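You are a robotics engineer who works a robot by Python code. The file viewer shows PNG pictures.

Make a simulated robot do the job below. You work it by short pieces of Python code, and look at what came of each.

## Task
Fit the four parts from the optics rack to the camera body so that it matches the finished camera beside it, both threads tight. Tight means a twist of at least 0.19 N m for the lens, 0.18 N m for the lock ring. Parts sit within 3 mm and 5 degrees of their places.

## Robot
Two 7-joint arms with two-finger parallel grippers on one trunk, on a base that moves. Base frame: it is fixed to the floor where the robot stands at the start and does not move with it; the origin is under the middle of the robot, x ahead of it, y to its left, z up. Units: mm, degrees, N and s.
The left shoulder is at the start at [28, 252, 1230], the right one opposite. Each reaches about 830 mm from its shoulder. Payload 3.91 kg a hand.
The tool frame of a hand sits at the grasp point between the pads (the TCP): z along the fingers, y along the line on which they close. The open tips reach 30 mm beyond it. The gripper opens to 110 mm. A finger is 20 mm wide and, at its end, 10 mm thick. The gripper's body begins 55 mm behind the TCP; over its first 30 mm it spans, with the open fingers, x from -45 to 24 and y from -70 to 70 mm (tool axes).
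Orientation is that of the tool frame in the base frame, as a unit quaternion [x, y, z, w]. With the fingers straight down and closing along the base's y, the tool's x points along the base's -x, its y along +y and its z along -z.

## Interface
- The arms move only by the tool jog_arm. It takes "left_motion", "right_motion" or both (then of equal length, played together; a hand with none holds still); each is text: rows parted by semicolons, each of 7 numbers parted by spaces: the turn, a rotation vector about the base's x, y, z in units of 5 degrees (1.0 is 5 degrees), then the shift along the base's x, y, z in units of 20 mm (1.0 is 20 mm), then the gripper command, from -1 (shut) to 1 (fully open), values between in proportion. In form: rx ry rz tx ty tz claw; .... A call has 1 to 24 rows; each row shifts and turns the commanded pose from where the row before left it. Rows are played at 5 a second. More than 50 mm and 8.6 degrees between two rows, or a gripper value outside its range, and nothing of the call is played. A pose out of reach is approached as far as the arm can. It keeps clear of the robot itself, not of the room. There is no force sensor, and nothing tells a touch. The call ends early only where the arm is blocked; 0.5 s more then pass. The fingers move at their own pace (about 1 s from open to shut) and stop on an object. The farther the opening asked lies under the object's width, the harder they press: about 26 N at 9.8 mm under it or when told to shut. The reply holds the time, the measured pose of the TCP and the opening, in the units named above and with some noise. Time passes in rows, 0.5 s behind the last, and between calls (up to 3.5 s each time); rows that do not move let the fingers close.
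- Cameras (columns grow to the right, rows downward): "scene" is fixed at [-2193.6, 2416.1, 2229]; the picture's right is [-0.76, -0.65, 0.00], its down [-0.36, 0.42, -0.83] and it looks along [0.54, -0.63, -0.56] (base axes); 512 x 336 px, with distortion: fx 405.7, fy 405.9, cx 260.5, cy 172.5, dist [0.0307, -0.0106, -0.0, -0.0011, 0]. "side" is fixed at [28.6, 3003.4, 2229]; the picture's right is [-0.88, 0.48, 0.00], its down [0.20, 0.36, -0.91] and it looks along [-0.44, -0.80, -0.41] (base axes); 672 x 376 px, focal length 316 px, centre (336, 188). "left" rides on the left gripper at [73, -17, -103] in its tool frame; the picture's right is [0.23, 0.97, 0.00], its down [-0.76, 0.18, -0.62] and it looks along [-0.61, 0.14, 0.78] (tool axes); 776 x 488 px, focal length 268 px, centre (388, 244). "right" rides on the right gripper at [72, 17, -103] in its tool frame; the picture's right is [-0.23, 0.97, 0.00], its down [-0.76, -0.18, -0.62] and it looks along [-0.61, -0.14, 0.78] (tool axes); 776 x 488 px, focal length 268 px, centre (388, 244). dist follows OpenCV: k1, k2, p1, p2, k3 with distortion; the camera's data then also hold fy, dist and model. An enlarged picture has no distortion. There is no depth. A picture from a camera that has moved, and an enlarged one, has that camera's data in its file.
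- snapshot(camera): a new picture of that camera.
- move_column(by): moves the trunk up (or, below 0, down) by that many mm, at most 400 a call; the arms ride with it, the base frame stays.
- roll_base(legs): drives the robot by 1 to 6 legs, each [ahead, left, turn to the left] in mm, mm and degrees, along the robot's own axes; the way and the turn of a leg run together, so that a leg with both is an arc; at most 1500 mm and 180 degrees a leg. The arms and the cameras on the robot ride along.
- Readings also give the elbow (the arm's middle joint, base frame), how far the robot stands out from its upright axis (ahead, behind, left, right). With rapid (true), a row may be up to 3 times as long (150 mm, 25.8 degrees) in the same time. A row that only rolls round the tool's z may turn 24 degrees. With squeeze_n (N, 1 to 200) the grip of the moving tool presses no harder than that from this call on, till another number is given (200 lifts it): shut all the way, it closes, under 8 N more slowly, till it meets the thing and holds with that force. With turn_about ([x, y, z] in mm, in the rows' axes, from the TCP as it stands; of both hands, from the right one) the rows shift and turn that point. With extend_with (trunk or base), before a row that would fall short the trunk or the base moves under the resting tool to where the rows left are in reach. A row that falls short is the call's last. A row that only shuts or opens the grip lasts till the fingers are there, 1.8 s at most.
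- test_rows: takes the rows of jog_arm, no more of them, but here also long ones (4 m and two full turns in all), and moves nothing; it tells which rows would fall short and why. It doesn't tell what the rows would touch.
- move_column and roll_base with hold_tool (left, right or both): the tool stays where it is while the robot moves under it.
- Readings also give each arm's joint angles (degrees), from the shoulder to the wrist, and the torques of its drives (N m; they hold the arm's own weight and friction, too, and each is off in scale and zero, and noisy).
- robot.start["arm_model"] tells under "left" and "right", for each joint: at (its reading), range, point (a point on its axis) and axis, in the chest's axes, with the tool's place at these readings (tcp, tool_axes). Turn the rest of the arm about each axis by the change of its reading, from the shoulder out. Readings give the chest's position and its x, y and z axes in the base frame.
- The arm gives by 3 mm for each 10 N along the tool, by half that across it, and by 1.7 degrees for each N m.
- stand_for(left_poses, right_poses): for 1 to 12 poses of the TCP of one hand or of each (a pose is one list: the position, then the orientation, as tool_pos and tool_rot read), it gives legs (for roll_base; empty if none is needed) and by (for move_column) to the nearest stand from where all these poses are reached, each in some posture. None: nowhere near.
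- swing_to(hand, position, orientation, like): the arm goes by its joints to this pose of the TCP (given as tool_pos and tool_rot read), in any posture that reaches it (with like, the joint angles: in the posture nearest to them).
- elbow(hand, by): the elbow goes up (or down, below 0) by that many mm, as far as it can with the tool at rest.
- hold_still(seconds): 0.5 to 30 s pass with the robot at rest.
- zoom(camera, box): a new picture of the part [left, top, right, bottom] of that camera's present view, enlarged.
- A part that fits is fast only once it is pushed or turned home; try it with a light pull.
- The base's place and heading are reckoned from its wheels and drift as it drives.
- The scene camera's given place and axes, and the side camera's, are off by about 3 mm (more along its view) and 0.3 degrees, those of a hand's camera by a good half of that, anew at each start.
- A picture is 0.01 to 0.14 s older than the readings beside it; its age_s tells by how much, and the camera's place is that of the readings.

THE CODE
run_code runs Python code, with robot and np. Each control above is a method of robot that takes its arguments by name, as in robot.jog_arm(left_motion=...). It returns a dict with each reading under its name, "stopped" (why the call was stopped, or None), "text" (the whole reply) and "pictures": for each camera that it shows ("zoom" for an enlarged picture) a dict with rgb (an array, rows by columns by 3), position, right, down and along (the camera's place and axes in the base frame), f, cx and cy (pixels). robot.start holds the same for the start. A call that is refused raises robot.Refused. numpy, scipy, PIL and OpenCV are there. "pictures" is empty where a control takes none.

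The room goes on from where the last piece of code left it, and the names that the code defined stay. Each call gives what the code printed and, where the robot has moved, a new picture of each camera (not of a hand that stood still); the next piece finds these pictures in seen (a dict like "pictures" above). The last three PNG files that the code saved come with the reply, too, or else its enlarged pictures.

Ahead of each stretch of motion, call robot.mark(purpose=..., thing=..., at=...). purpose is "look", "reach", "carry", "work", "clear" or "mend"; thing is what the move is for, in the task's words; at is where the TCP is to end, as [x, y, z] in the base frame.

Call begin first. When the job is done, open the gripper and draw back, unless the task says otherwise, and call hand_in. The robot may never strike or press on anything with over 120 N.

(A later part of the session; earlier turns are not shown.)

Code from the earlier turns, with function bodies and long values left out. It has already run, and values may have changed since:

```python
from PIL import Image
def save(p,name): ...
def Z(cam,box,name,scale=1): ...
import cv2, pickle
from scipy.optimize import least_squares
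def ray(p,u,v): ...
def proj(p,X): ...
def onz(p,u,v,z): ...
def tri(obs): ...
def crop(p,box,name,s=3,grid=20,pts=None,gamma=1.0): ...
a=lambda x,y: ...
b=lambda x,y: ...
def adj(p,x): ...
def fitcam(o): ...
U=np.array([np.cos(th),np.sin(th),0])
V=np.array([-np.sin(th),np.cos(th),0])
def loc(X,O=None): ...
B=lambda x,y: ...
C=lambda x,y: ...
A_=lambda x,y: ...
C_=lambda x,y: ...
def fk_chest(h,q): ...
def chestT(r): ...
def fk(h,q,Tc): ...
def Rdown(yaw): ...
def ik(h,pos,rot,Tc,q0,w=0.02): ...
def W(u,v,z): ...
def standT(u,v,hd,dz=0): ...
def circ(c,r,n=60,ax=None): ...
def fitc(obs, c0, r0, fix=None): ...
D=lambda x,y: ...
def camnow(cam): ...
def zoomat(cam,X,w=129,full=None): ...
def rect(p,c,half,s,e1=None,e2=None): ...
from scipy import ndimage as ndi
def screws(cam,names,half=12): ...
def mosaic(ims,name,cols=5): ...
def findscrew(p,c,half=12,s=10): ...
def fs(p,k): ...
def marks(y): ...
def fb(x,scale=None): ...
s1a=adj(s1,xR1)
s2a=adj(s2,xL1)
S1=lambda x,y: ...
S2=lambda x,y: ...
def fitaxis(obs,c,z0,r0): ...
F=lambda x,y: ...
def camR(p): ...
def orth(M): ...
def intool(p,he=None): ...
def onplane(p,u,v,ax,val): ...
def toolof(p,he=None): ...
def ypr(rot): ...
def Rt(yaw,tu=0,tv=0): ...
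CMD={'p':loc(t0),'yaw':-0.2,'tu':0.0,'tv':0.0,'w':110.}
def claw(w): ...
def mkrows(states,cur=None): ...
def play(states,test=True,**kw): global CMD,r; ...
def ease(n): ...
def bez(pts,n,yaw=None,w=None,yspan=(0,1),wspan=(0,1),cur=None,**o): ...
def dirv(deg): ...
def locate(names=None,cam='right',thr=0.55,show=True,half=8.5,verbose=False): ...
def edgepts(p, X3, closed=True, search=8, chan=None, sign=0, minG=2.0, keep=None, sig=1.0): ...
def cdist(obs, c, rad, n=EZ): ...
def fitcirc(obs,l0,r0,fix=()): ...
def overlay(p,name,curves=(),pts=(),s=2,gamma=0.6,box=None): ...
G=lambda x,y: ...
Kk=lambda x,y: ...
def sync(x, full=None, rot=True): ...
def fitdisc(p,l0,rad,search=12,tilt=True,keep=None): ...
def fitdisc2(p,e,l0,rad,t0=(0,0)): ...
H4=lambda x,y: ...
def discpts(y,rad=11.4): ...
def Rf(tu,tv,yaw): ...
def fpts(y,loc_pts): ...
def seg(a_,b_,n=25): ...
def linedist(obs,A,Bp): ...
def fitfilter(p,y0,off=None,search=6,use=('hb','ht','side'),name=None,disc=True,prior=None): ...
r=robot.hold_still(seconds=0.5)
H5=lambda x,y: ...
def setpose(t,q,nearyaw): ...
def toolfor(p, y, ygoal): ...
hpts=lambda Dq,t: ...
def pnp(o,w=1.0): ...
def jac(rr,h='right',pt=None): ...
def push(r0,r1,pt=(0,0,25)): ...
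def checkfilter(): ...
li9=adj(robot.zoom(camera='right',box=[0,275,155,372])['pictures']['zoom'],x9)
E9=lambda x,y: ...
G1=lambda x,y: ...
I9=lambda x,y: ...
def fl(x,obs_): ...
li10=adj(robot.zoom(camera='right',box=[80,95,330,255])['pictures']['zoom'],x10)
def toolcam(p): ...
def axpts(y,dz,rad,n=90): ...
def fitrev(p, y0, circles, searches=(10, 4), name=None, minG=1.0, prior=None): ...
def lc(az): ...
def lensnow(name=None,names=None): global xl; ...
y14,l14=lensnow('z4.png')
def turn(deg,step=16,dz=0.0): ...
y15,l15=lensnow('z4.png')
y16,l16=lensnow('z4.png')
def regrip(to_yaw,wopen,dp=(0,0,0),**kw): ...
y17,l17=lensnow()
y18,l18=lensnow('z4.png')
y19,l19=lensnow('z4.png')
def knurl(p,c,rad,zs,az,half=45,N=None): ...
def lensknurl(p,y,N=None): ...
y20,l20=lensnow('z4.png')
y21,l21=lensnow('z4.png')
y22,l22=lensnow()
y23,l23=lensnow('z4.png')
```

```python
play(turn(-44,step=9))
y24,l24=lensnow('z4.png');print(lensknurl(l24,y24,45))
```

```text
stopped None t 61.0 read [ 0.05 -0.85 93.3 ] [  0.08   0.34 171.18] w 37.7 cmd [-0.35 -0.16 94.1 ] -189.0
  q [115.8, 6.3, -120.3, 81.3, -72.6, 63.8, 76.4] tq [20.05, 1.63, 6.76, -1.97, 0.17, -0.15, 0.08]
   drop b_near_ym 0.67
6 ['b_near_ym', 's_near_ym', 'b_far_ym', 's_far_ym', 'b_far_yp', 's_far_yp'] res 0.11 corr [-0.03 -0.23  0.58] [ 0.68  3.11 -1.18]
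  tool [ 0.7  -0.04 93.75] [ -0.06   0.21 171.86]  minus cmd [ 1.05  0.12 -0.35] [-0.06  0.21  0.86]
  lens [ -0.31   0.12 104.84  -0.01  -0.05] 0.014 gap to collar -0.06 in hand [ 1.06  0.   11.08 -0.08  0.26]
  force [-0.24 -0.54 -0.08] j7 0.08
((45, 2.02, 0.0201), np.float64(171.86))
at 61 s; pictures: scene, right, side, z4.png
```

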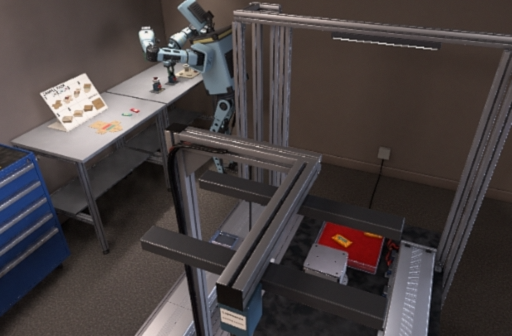

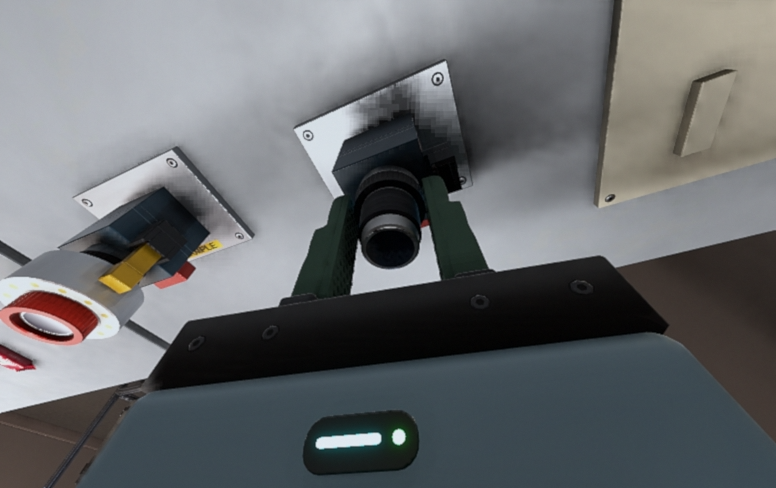

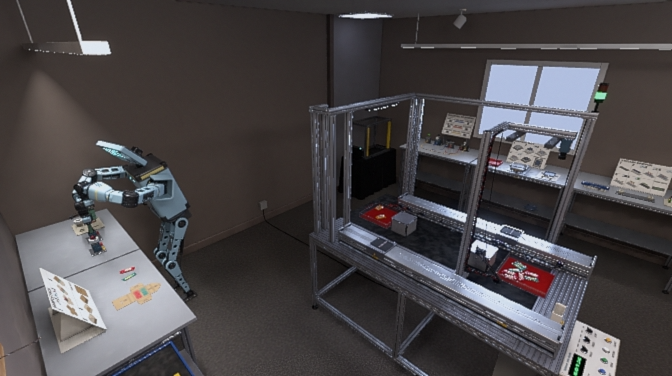

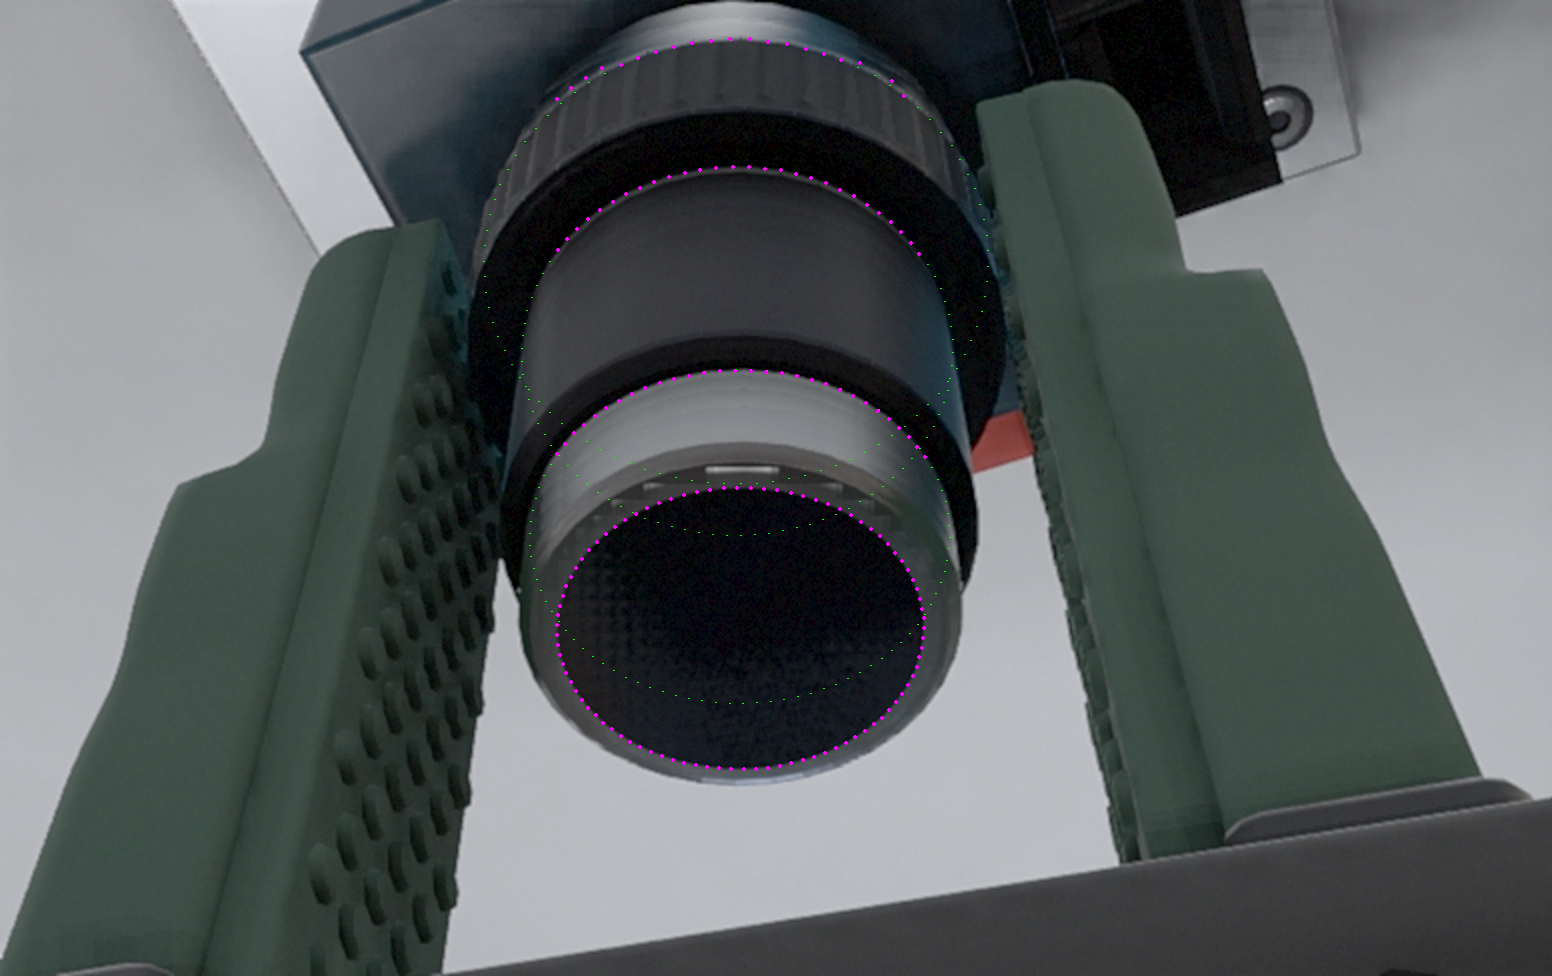

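```python
play([{'w':0},{}]+turn(-6,step=2),squeeze_n=16)
y25,l25=lensnow('z4.png');print(lensknurl(l25,y25,45))
```

```text
stopped None t 62.2 read [-0.1  -1.01 93.3 ] [  0.06   0.22 165.55] w 37.5 cmd [-0.35 -0.16 94.1 ] -195.0
  q [116.0, 6.2, -120.7, 81.4, -72.2, 63.5, 82.0] tq [20.74, 1.14, 6.15, -1.66, 0.28, -0.29, 0.21]
   drop r_near_yp 0.84
7 ['b_near_ym', 's_near_ym', 'r_near_yp', 'b_far_ym', 's_far_ym', 'b_far_yp', 's_far_yp'] res 0.21 corr [-0.13 -0.09  0.28] [ 0.92  2.95 -1.64]
  tool [ 0.8  -0.12 93.72] [ -0.02   0.32 165.92]  minus cmd [ 1.15  0.04 -0.38] [-0.02  0.32  0.92]
  lens [ -0.29   0.18 104.85  -0.02  -0.04] 0.016 gap to collar -0.05 in hand [ 1.19 -0.   11.12 -0.1   0.35]
  force [-0.4  -0.02 -0.84] j7 0.21
((45, 1.64, 0.0209), np.float64(165.92))
at 62 s; pictures: scene, right, side, z4.png
```

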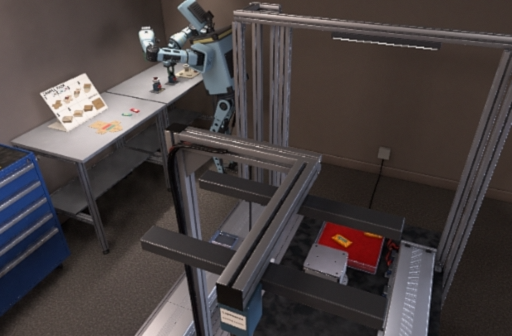

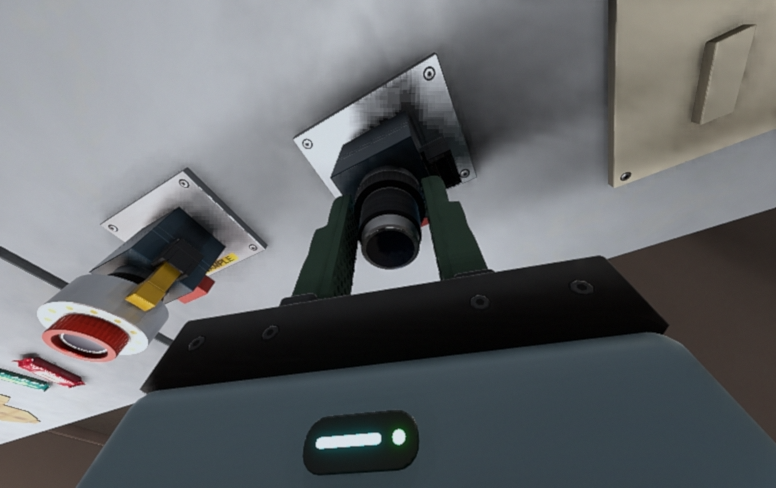

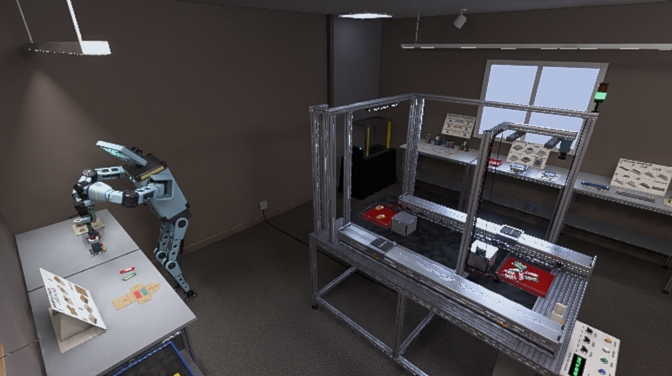

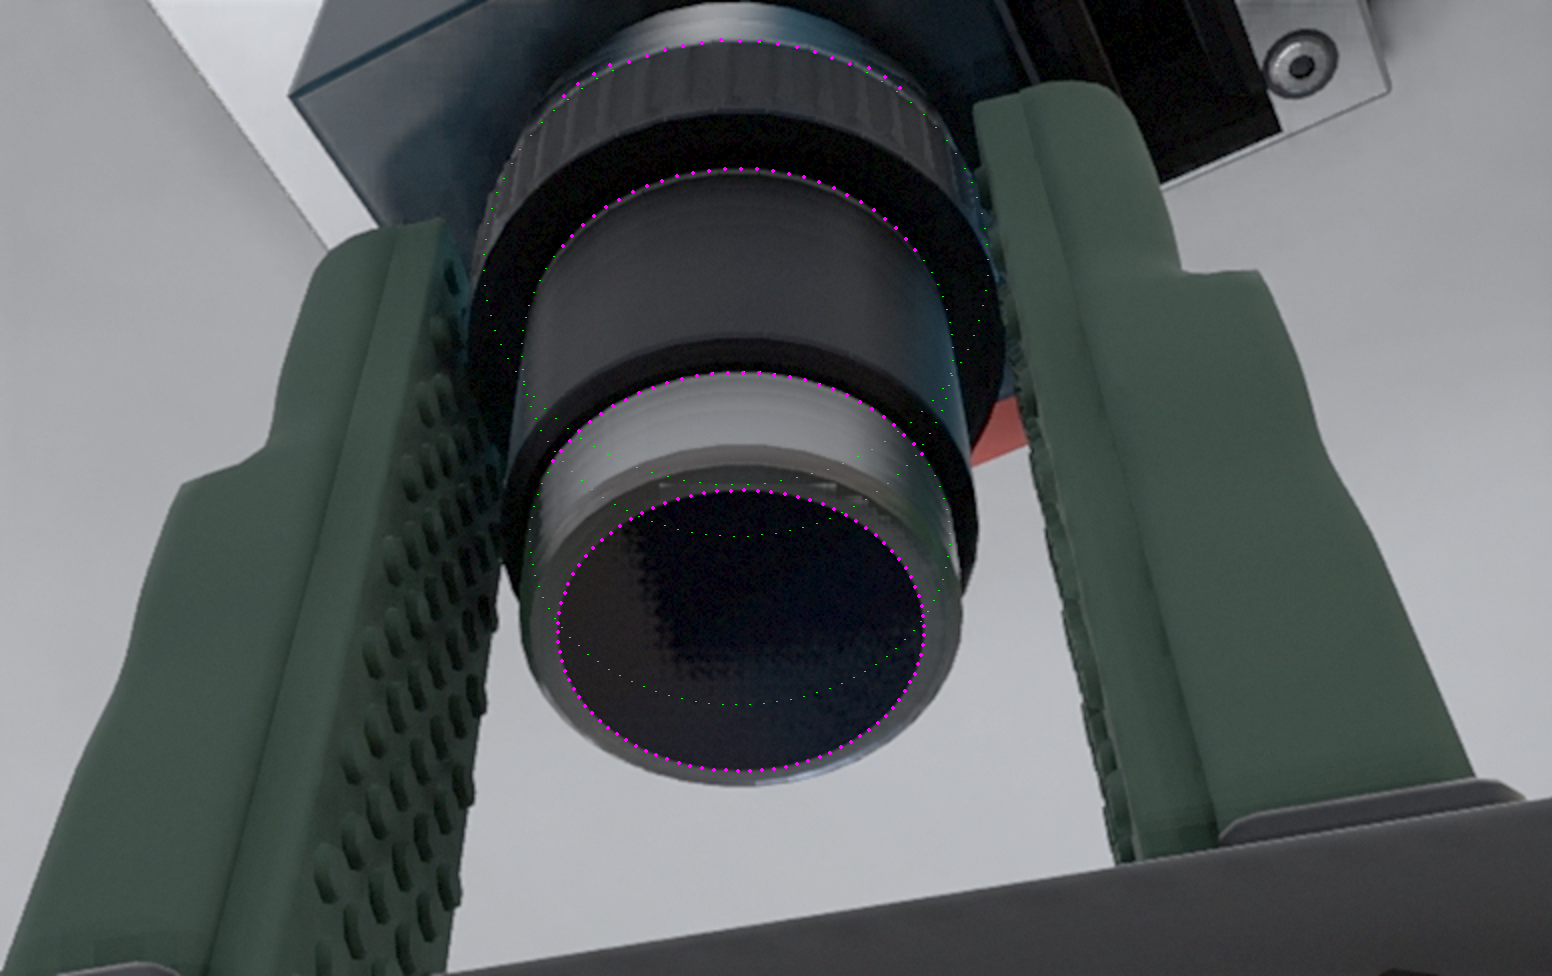

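```python
play([{'w':0},{}]+turn(-10,step=2.5),squeeze_n=200)
y26,l26=lensnow('z4.png');print(lensknurl(l26,y26,45))
```

```text
stopped None t 63.6 read [-0.13 -1.11 93.3 ] [  0.12   0.32 155.8 ] w 36.8 cmd [-0.35 -0.16 94.1 ] -205.0
  q [116.5, 6.0, -121.4, 81.5, -71.5, 62.8, 91.6] tq [20.62, 1.16, 5.99, -1.71, 0.36, -0.27, 0.26]
7 ['b_near_ym', 's_near_ym', 'r_near_yp', 'b_far_ym', 's_far_ym', 'b_far_yp', 's_far_yp'] res 0.17 corr [-0.07 -0.01  0.15] [ 1.65  2.51 -0.7 ]
  tool [ 0.71 -0.26 93.73] [  0.03   0.29 156.08]  minus cmd [ 1.06 -0.1  -0.37] [0.03 0.29 1.08]
  lens [ -0.29   0.2  104.86  -0.03  -0.07] 0.014 gap to collar -0.04 in hand [ 1.16  0.   11.12 -0.1   0.36]
  force [-0.65 -0.04 -1.02] j7 0.26
((45, 7.97, 0.0226), np.float64(156.08))
at 64 s; pictures: scene, right, side, z4.png
```

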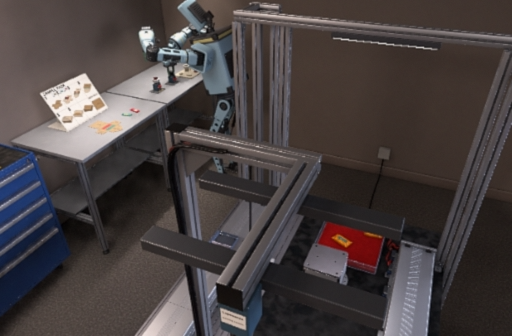

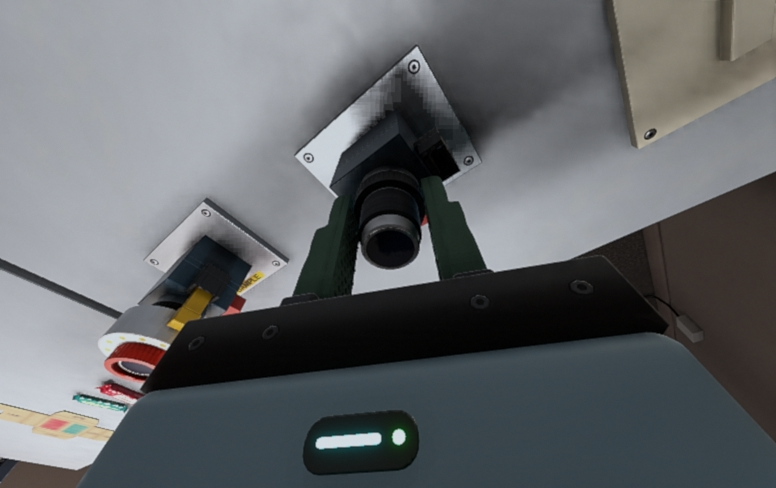

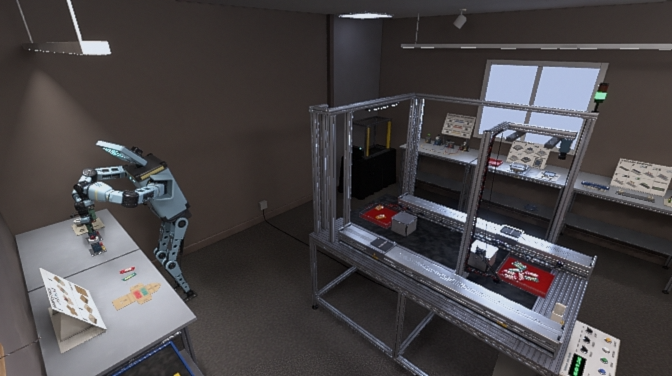

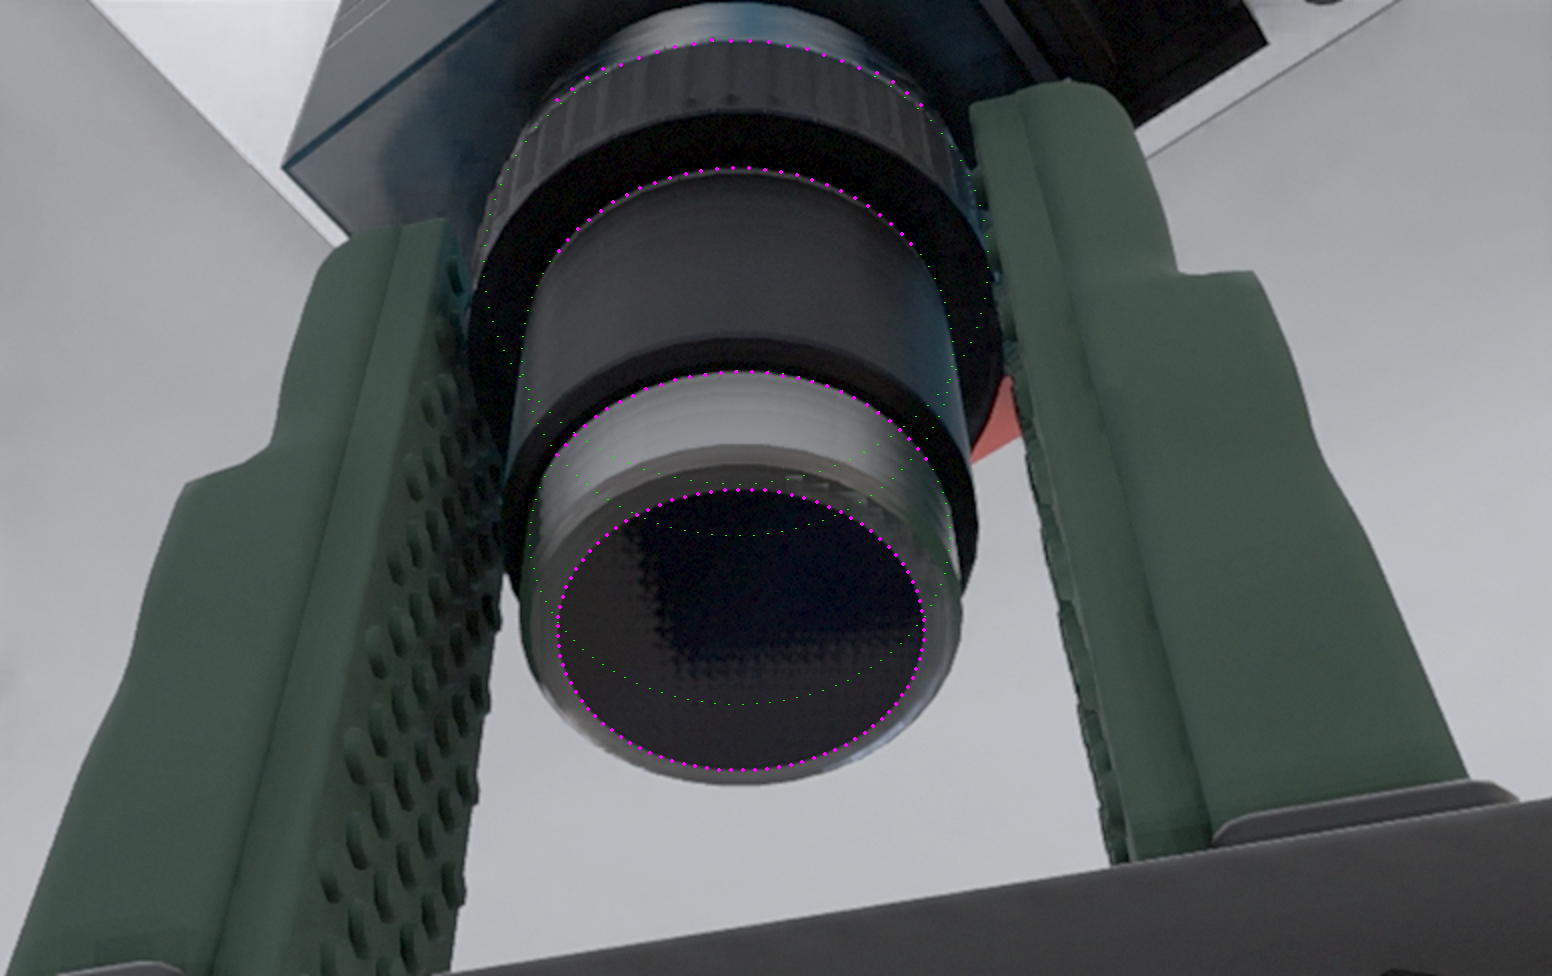

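```python
play(turn(-4,step=2))
y27,l27=lensnow();print(lensknurl(l27,y27,45),lensknurl(l27,y27,46))
for p,y in((l23,y23),(l24,y24),(l25,y25),(l26,y26),(l27,y27)): print(lensknurl(p,y,45),lensknurl(p,y,46))
Image.fromarray(np.vstack([(np.asarray(q['rgb'])[0:110,220:520]/255.)**0.4*255 for q in(l23,l24,l25,l26,l27)]).astype(np.uint8)).resize((900,1650),Image.BICUBIC).save('z4.png')
```

```text
stopped None t 64.4 read [-0.42 -1.02 93.3 ] [  0.13   0.32 152.36] w 36.9 cmd [-0.35 -0.16 94.1 ] -209.0
  q [117.3, 5.5, -122.6, 81.6, -70.3, 61.9, 94.9] tq [20.6, 2.2, 6.05, -2.53, 0.26, -0.26, 0.34]
7 ['b_near_ym', 's_near_ym', 'r_near_yp', 'b_far_ym', 's_far_ym', 'b_far_yp', 's_far_yp'] res 0.2 corr [-0.11 -0.13 -0.02] [ 0.46  2.58 -0.85]
  tool [ 0.41 -0.21 93.72] [  0.08   0.31 152.22]  minus cmd [ 0.76 -0.05 -0.38] [0.08 0.31 1.22]
  lens [ -0.25   0.21 104.85  -0.02  -0.06] 0.016 gap to collar -0.05 in hand [ 0.84 -0.04 11.13 -0.09  0.37]
  force [ 0.17 -0.45 -0.45] j7 0.34
((45, 6.75, 0.0223), np.float64(152.22)) ((46, 5.76, 0.0212), np.float64(152.22))
((45, 2.11, 0.0241), np.float64(-144.82)) ((46, 2.57, 0.0248), np.float64(-144.82))
((45, 2.02, 0.0201), np.float64(171.86)) ((46, 1.53, 0.0199), np.float64(171.86))
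((45, 1.64, 0.0209), np.float64(165.92)) ((46, 1.03, 0.0196), np.float64(165.92))
((45, 7.97, 0.0226), np.float64(156.08)) ((46, 7.05, 0.0215), np.float64(156.08))
((45, 6.75, 0.0223), np.float64(152.22)) ((46, 5.76, 0.0212), np.float64(152.22))
at 64 s; pictures: scene, right, side, z4.png
```

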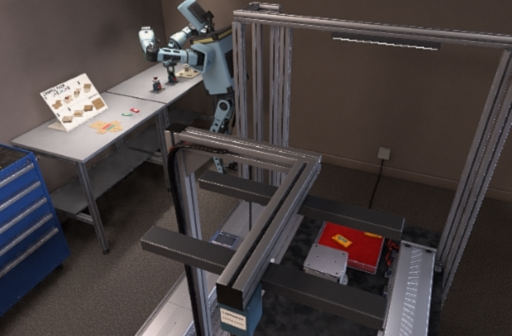

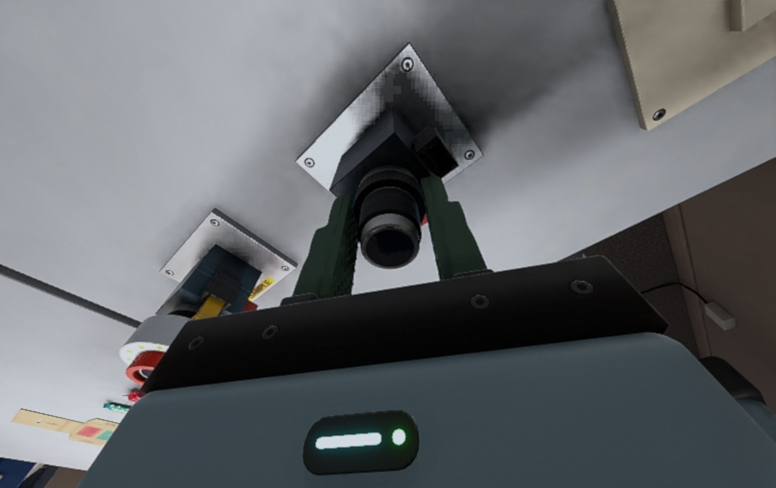

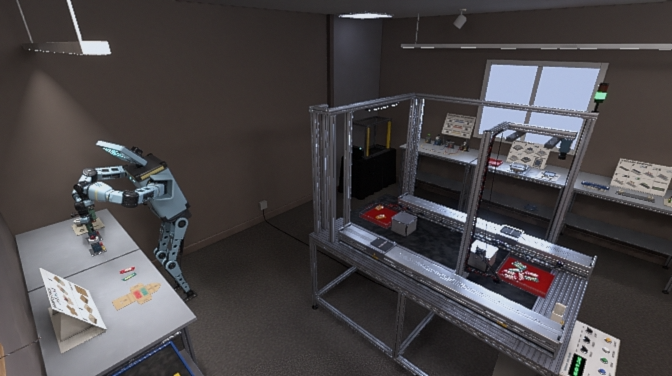

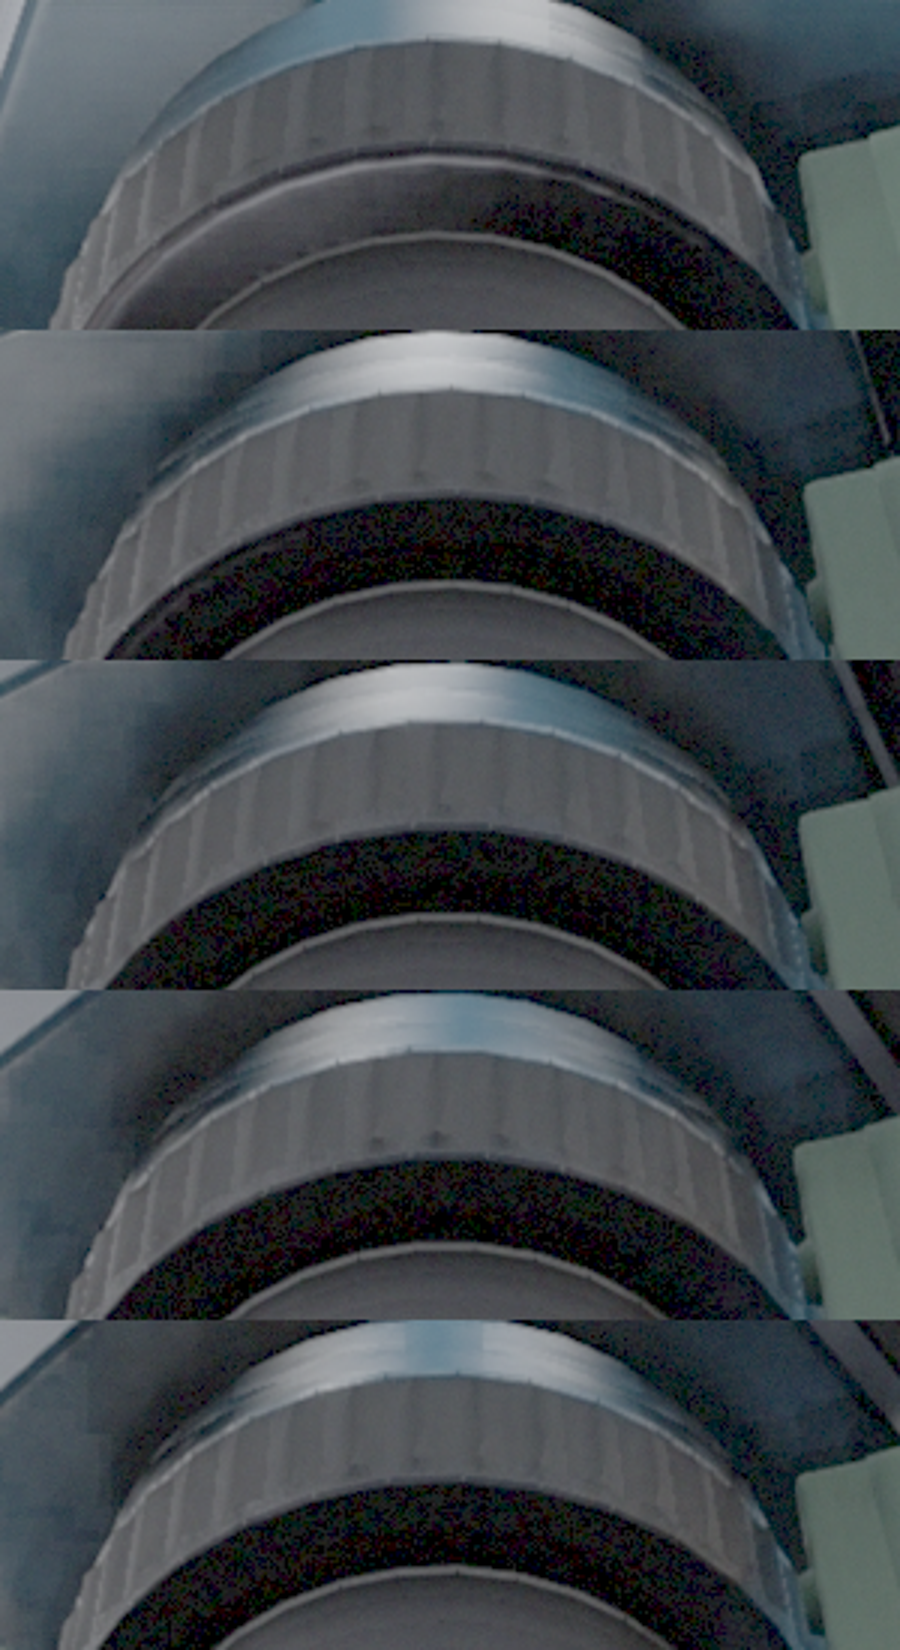

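```python
def findleds(p,y,rad=23.72,half=3.2,s=12):
    out=[]
    for k in range(12):
        c=fpts(y,rad*dirv(30*k));u,v=proj(p,c)[0]
        if not(12<u<764 and 12<v<476): continue
        im=rect(p,c,half,s).astype(float);yel=(im[...,0]+im[...,1])/2-im[...,2];yel/=im.mean(2)+10
        lo,hi=np.percentile(yel,[15,95])
        if hi-lo<0.2: continue
        m=yel>(lo+hi)/2;lab,n=ndi.label(m);big=np.argmax(ndi.sum(m,lab,range(1,n+1)))+1;m=lab==big
        area=m.sum()/s/s
        if not(9<area<14.5) or m[0].any() or m[-1].any() or m[:,0].any() or m[:,-1].any(): continue
        i,j=ndi.center_of_mass(m);X=c+((j+.5)/s-half)*V+((i+.5)/s-half)*U;out.append((k,p,*proj(p,X)[0],area))
    return out
def fitlight(ps,y0,free=(0,1,2,3,4,5),name=None,rad=23.72):
    y=np.array(y0,float);free=list(free)
    for it in range(2):
        ob=sum([findleds(p,y) for p in ps],[])
        def f(x):
            z=y.copy();z[free]=x;return np.concatenate([proj(p,fpts(z,rad*dirv(30*k)))[0]-[u,v] for k,p,u,v,_ in ob])
        s=least_squares(f,y[free],loss='cauchy',f_scale=0.3);y[free]=s.x
    if name: overlay(ps[0],name,[fpts(y,circ([0,0,0],28.7,120)),fpts(y,circ([0,0,-22.4],28.7,120))],[o[2:4] for o in ob if o[1] is ps[0]])
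    return y,round(float(np.sqrt(np.mean(s.fun**2))),2),len(ob),round(float(np.mean([o[4] for o in ob])),1)
yl=fitlight([li10,li9],[35.1,-300.2,54.2,0,0,215],free=(0,1,2,5));print(yl)
print('sample',fitlight([s2a,s1a],[20,200,97.4,0,0,270],free=(0,1,2,5)))
gI=np.array([yl[0][0],yl[0][1],65.])
robot.mark(purpose='clear',thing='lens',at=list(W(0,0,140)))
play([{'w':56},{'p':CMD['p']+[0,0,6],'yaw':CMD['yaw']+6}][:1])
robot.mark(purpose='reach',thing='ring light',at=list(W(*gI)))
st=bez([[0,0,190],[5,-20,195],[33,-270,180],gI+[0,0,110],gI+[0,0,32]],24,w=80,wspan=(0.2,0.6))
y0_=CMD['yaw']
for i,s_ in enumerate(st): s_['yaw']=y0_+(-5-y0_)*(i+1)/24
for s_ in st: print(s_['p'].round(0),end=' ')
play(st)
x28=locate(show=False,verbose=True)
li28=adj(robot.zoom(camera='right',box=[270,130,510,281])['pictures']['zoom'],x28)
print(fitlight([li28],yl[0],name='z4.png'))
```

```text
(array([  34.97, -300.18,   54.26,    0.  ,    0.  ,  214.7 ]), 1.1, 20, 10.1)
sample (array([ 20.06, 200.  ,  97.48,   0.  ,   0.  , 270.  ]), 0.13, 16, 10.5)
stopped None t 64.9 read [-0.35 -1.15 93.3 ] [  0.13   0.32 151.32] w 55.9 cmd [-0.35 -0.16 94.1 ] -209.0
  q [117.4, 5.5, -122.8, 81.5, -70.2, 61.8, 95.8] tq [20.76, 1.05, 6.02, -1.9, 0.08, -0.25, 0.02]
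[ -0.  -0. 103.] [ -0.  -1. 115.] [  0.  -2. 128.] [  1.  -7. 141.] [  2. -15. 155.] [  4. -29. 165.] [  6. -46. 172.] [  9. -64. 176.] [ 11. -83. 179.] [  13. -104.  180.] [  16. -124.  181.] [  18. -145.  180.] [  21. -165.  179.] [  23. -186.  177.] [  25. -206.  175.] [  27. -225.  171.] [  29. -244.  167.] [  31. -261.  161.] [  33. -276.  153.] [  34. -288.  142.] [  35. -295.  130.] [  35. -299.  118.] [  35. -300.  106.] [  35. -300.   97.] stopped None t 70.2 read [  36.31 -302.36   97.9 ] [-0.27 -0.18 -4.8 ] w 80.1 cmd [  34.97 -300.18   97.  ] -5.0
  q [110.5, 46.8, -111.9, 87.3, -85.2, 72.7, -136.3] tq [18.26, -0.79, 7.24, -0.32, 0.12, -0.26, -0.02]
r_far_ym 1.63 [ 1.35 -1.25  0.  ]
r_far_yp 1.9 [ 1.09 -0.21  0.  ]
2 ['r_far_ym', 'r_far_yp'] res 0.0 corr [ 0.04  0.06 -0.04] [-0.64  0.46 -0.96]
  tool [  34.75 -300.23   97.33] [-0.14 -0.19 -4.77]  minus cmd [-0.22 -0.05  0.33] [-0.14 -0.19  0.23]
(array([  35.04, -299.97,   54.16,   -0.03,   -0.03,  214.98]), 0.04, 12, 10.5)
at 70 s; pictures: scene, right, side, z4.png
```

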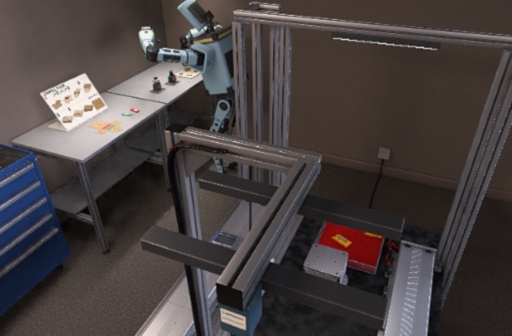

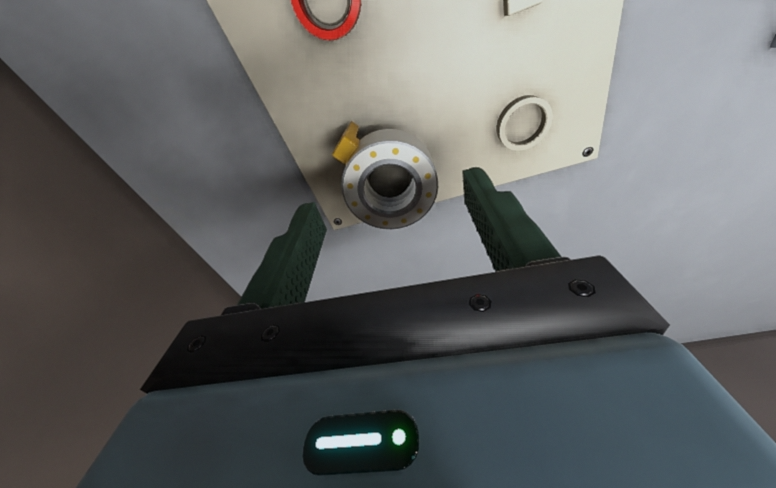

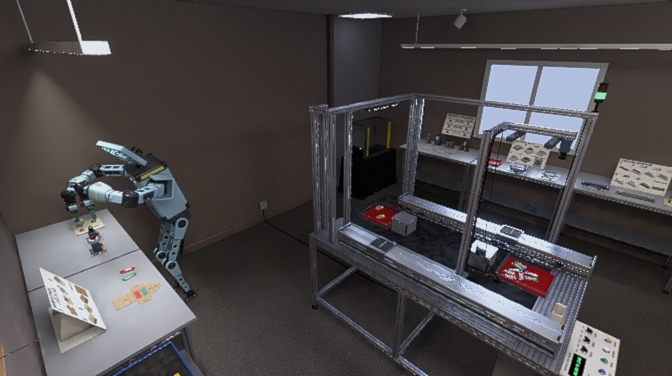

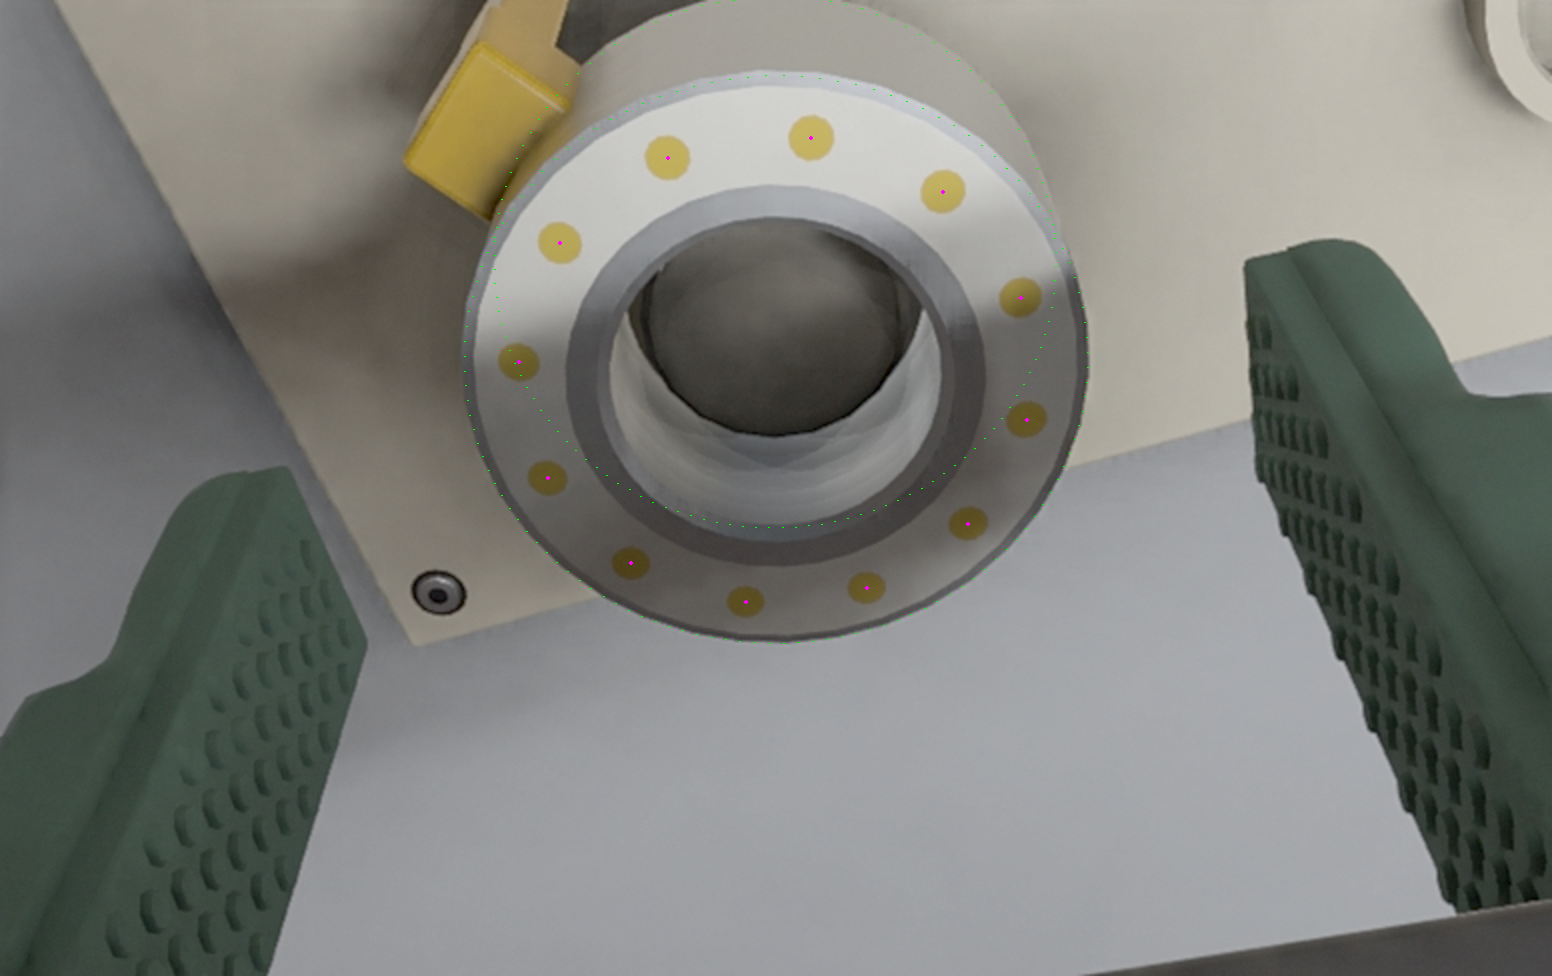

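```python
sync(x28,rot=False);gI=np.array([35.04,-299.97,64.5])
play(bez([gI+[0,0,12],gI],5,w=72)+[{},{'w':0}])
x29=locate(show=False,verbose=True)
BOXI=[255,130,525,300]
li29=adj(robot.zoom(camera='right',box=BOXI)['pictures']['zoom'],x29)
hI=fitlight([toolcam(li29)],[0,0,-10.3,0,0,220],name='z4.png');print('in hand',hI)
```

```text
CMD {'p': array([  34.75, -300.23,   97.33]), 'yaw': np.float64(-5.0), 'tu': np.float64(0.0), 'tv': np.float64(0.0), 'w': np.float64(80.0)}
stopped None t 72.4 read [  35.73 -301.87   64.8 ] [-0.27 -0.18 -4.91] w 57.0 cmd [  35.04 -299.97   64.5 ] -5.0
  q [107.8, 45.5, -113.7, 85.5, -86.2, 68.9, -136.4] tq [18.76, 0.34, 7.06, 0.07, 0.1, -0.21, -0.02]
r_far_ym 0.2 [3.45 1.75 0.  ]
r_far_yp 1.97 [0.19 0.38 0.  ]
1 ['r_far_yp'] res 0.0 corr [-0.01  0.   -0.  ] [ 0.02 -0.2  -0.17]
  tool [  35.11 -300.53   65.54] [-0.27 -0.08 -4.8 ]  minus cmd [ 0.07 -0.56  1.04] [-0.27 -0.08  0.2 ]
in hand (array([ -0.3 ,  -0.02, -10.31,  -0.02,   0.17, 219.77]), 0.04, 12, 10.5)
at 72 s; pictures: scene, right, side, z4.png
```

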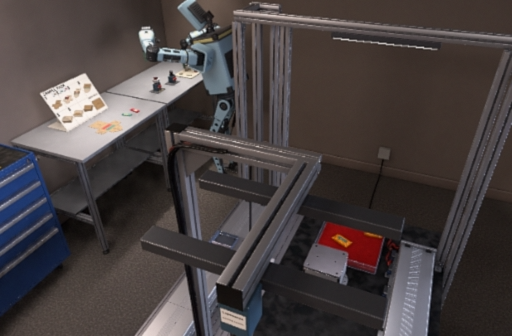

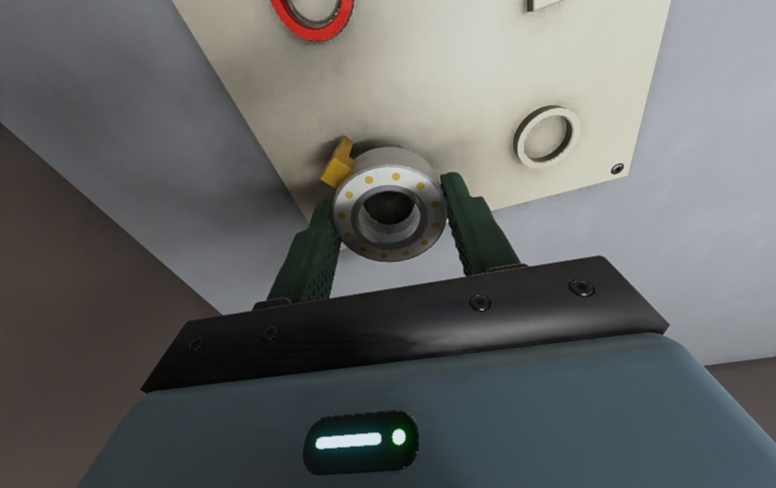

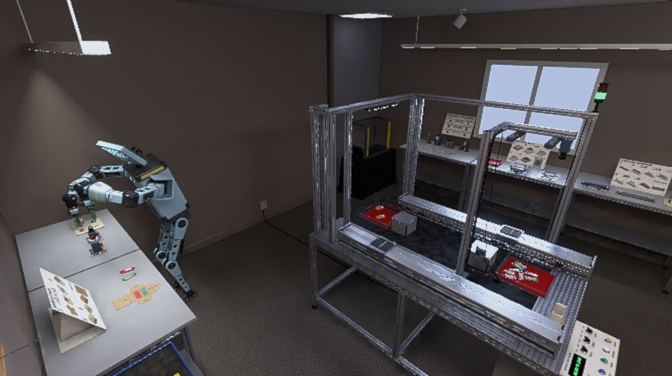

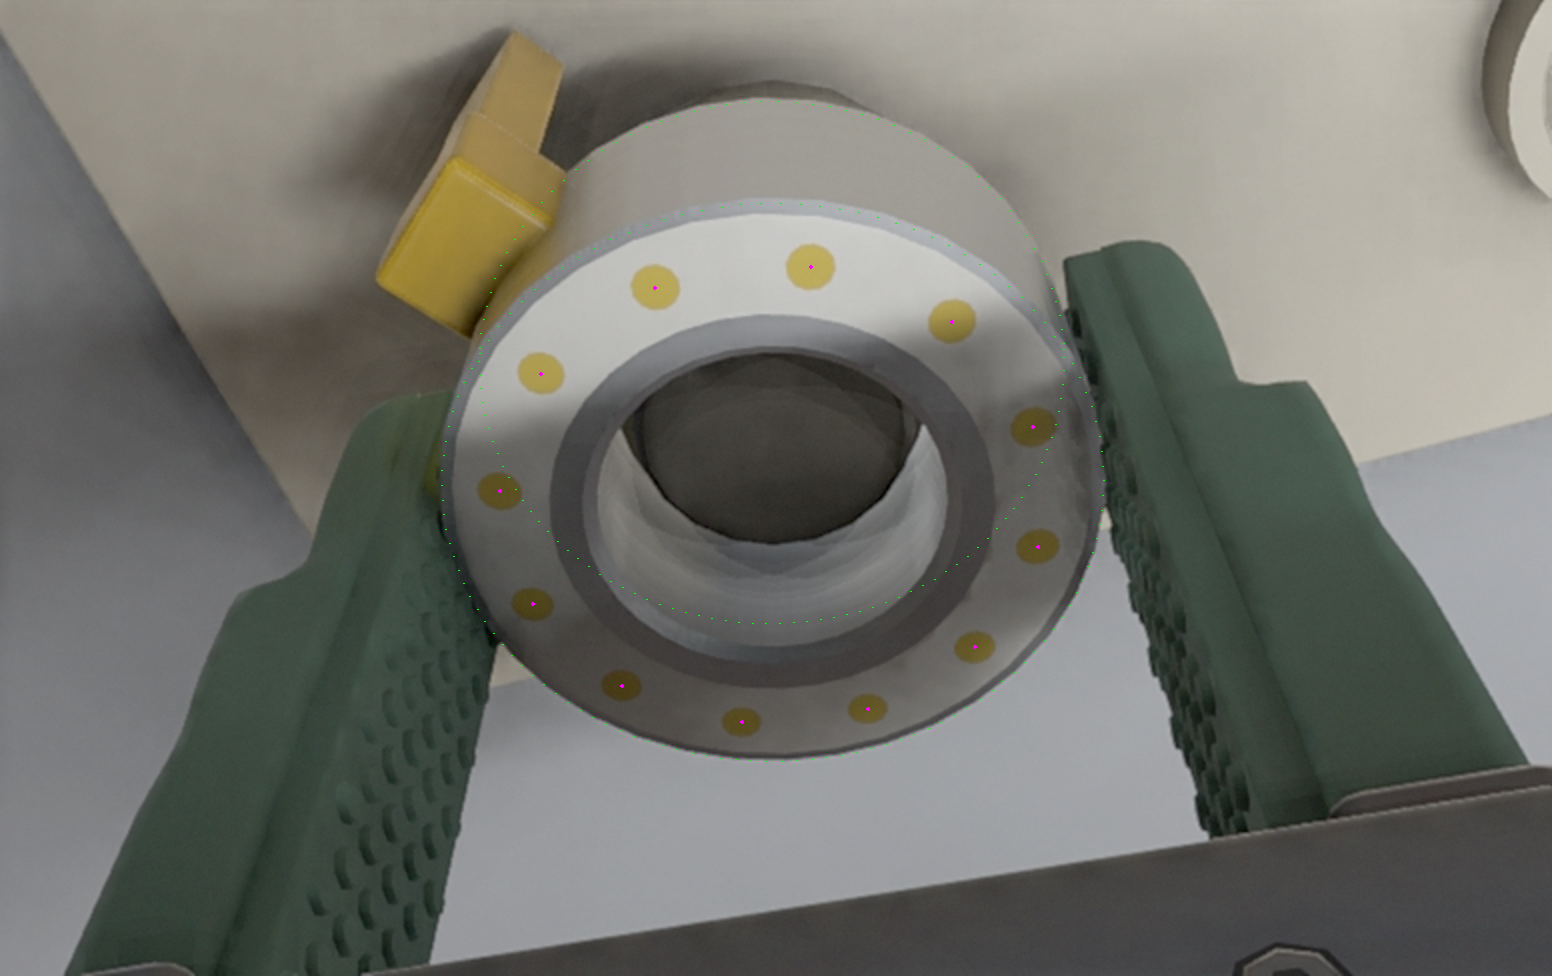

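```python
robot.mark(purpose='carry',thing='ring light',at=list(W(0,0,107.8)))
st=[{'p':gI+[0,0,d]} for d in(1.5,4.5,10,19)]
cur=dict(CMD);cur['p']=st[-1]['p']
st+=bez([gI+[0,0,130],[25,-220,185],[0,-20,195],[0.2,0.2,185],[0.2,0.2,143.5]],15,yaw=50.2,cur=cur,yspan=(0.1,0.85))
for s_ in st: print(s_['p'].round(0),end=' ')
play(st);rfree=r
def lightnow(name=None):
    global xl
    xl=locate(show=False);p=adj(robot.zoom(camera='right',box=BOXI)['pictures']['zoom'],xl)
    h=fitlight([toolcam(p)],hI[0]);t,q=toolof(p)
    y=fitlight([p],np.r_[loc(t)+[0,0,h[0][2]],0,0,h[0][5]+ypr(q)[2]],name=name)
    print('  light',y[0],y[1:],'in hand',h[0]);print('  force',push(rfree,r)[0],'j7',r['right_joint torques'][6]);return y[0],p
y30,li30=lightnow('z4.png')
lL=Z('left',[70,15,220,110],'z6.png')
```

```text
[  35. -300.   66.] [  35. -300.   69.] [  35. -300.   74.] [  35. -300.   84.] [  35. -299.   99.] [  35. -296.  118.] [  33. -286.  138.] [  31. -267.  156.] [  28. -242.  169.] [  24. -213.  176.] [  21. -182.  181.] [  17. -151.  184.] [  13. -120.  185.] [ 10. -90. 185.] [  6. -62. 183.] [  4. -36. 180.] [  1. -15. 172.] [  0.  -2. 158.] [  0.   0. 144.] stopped None t 76.6 read [ -0.4   -0.61 144.7 ] [ 0.43 -0.23 50.37] w 57.0 cmd [  0.2   0.2 143.5] 50.2
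  q [111.5, 11.3, -104.5, 83.5, -81.7, 77.4, -160.0] tq [20.1, 1.17, 7.28, -0.78, -0.02, -0.28, -0.04]
6 ['b_near_ym', 's_near_ym', 'b_near_yp', 's_near_yp', 'b_far_ym', 'r_far_yp'] res 0.26 corr [ 0.05  0.11 -0.09] [ 0.96  0.96 -0.93]
  tool [  0.81   0.56 143.73] [ 0.49 -0.16 50.23]  minus cmd [0.61 0.36 0.23] [ 0.49 -0.16  0.03]
  light [  0.65   0.41 133.43   0.35  -0.05 270.  ] (0.04, 12, 10.7) in hand [ -0.3   -0.02 -10.3   -0.01   0.17 219.77]
  force [0. 0. 0.] j7 -0.04
at 77 s; pictures: scene, right, side, z4.png, z6.png
```

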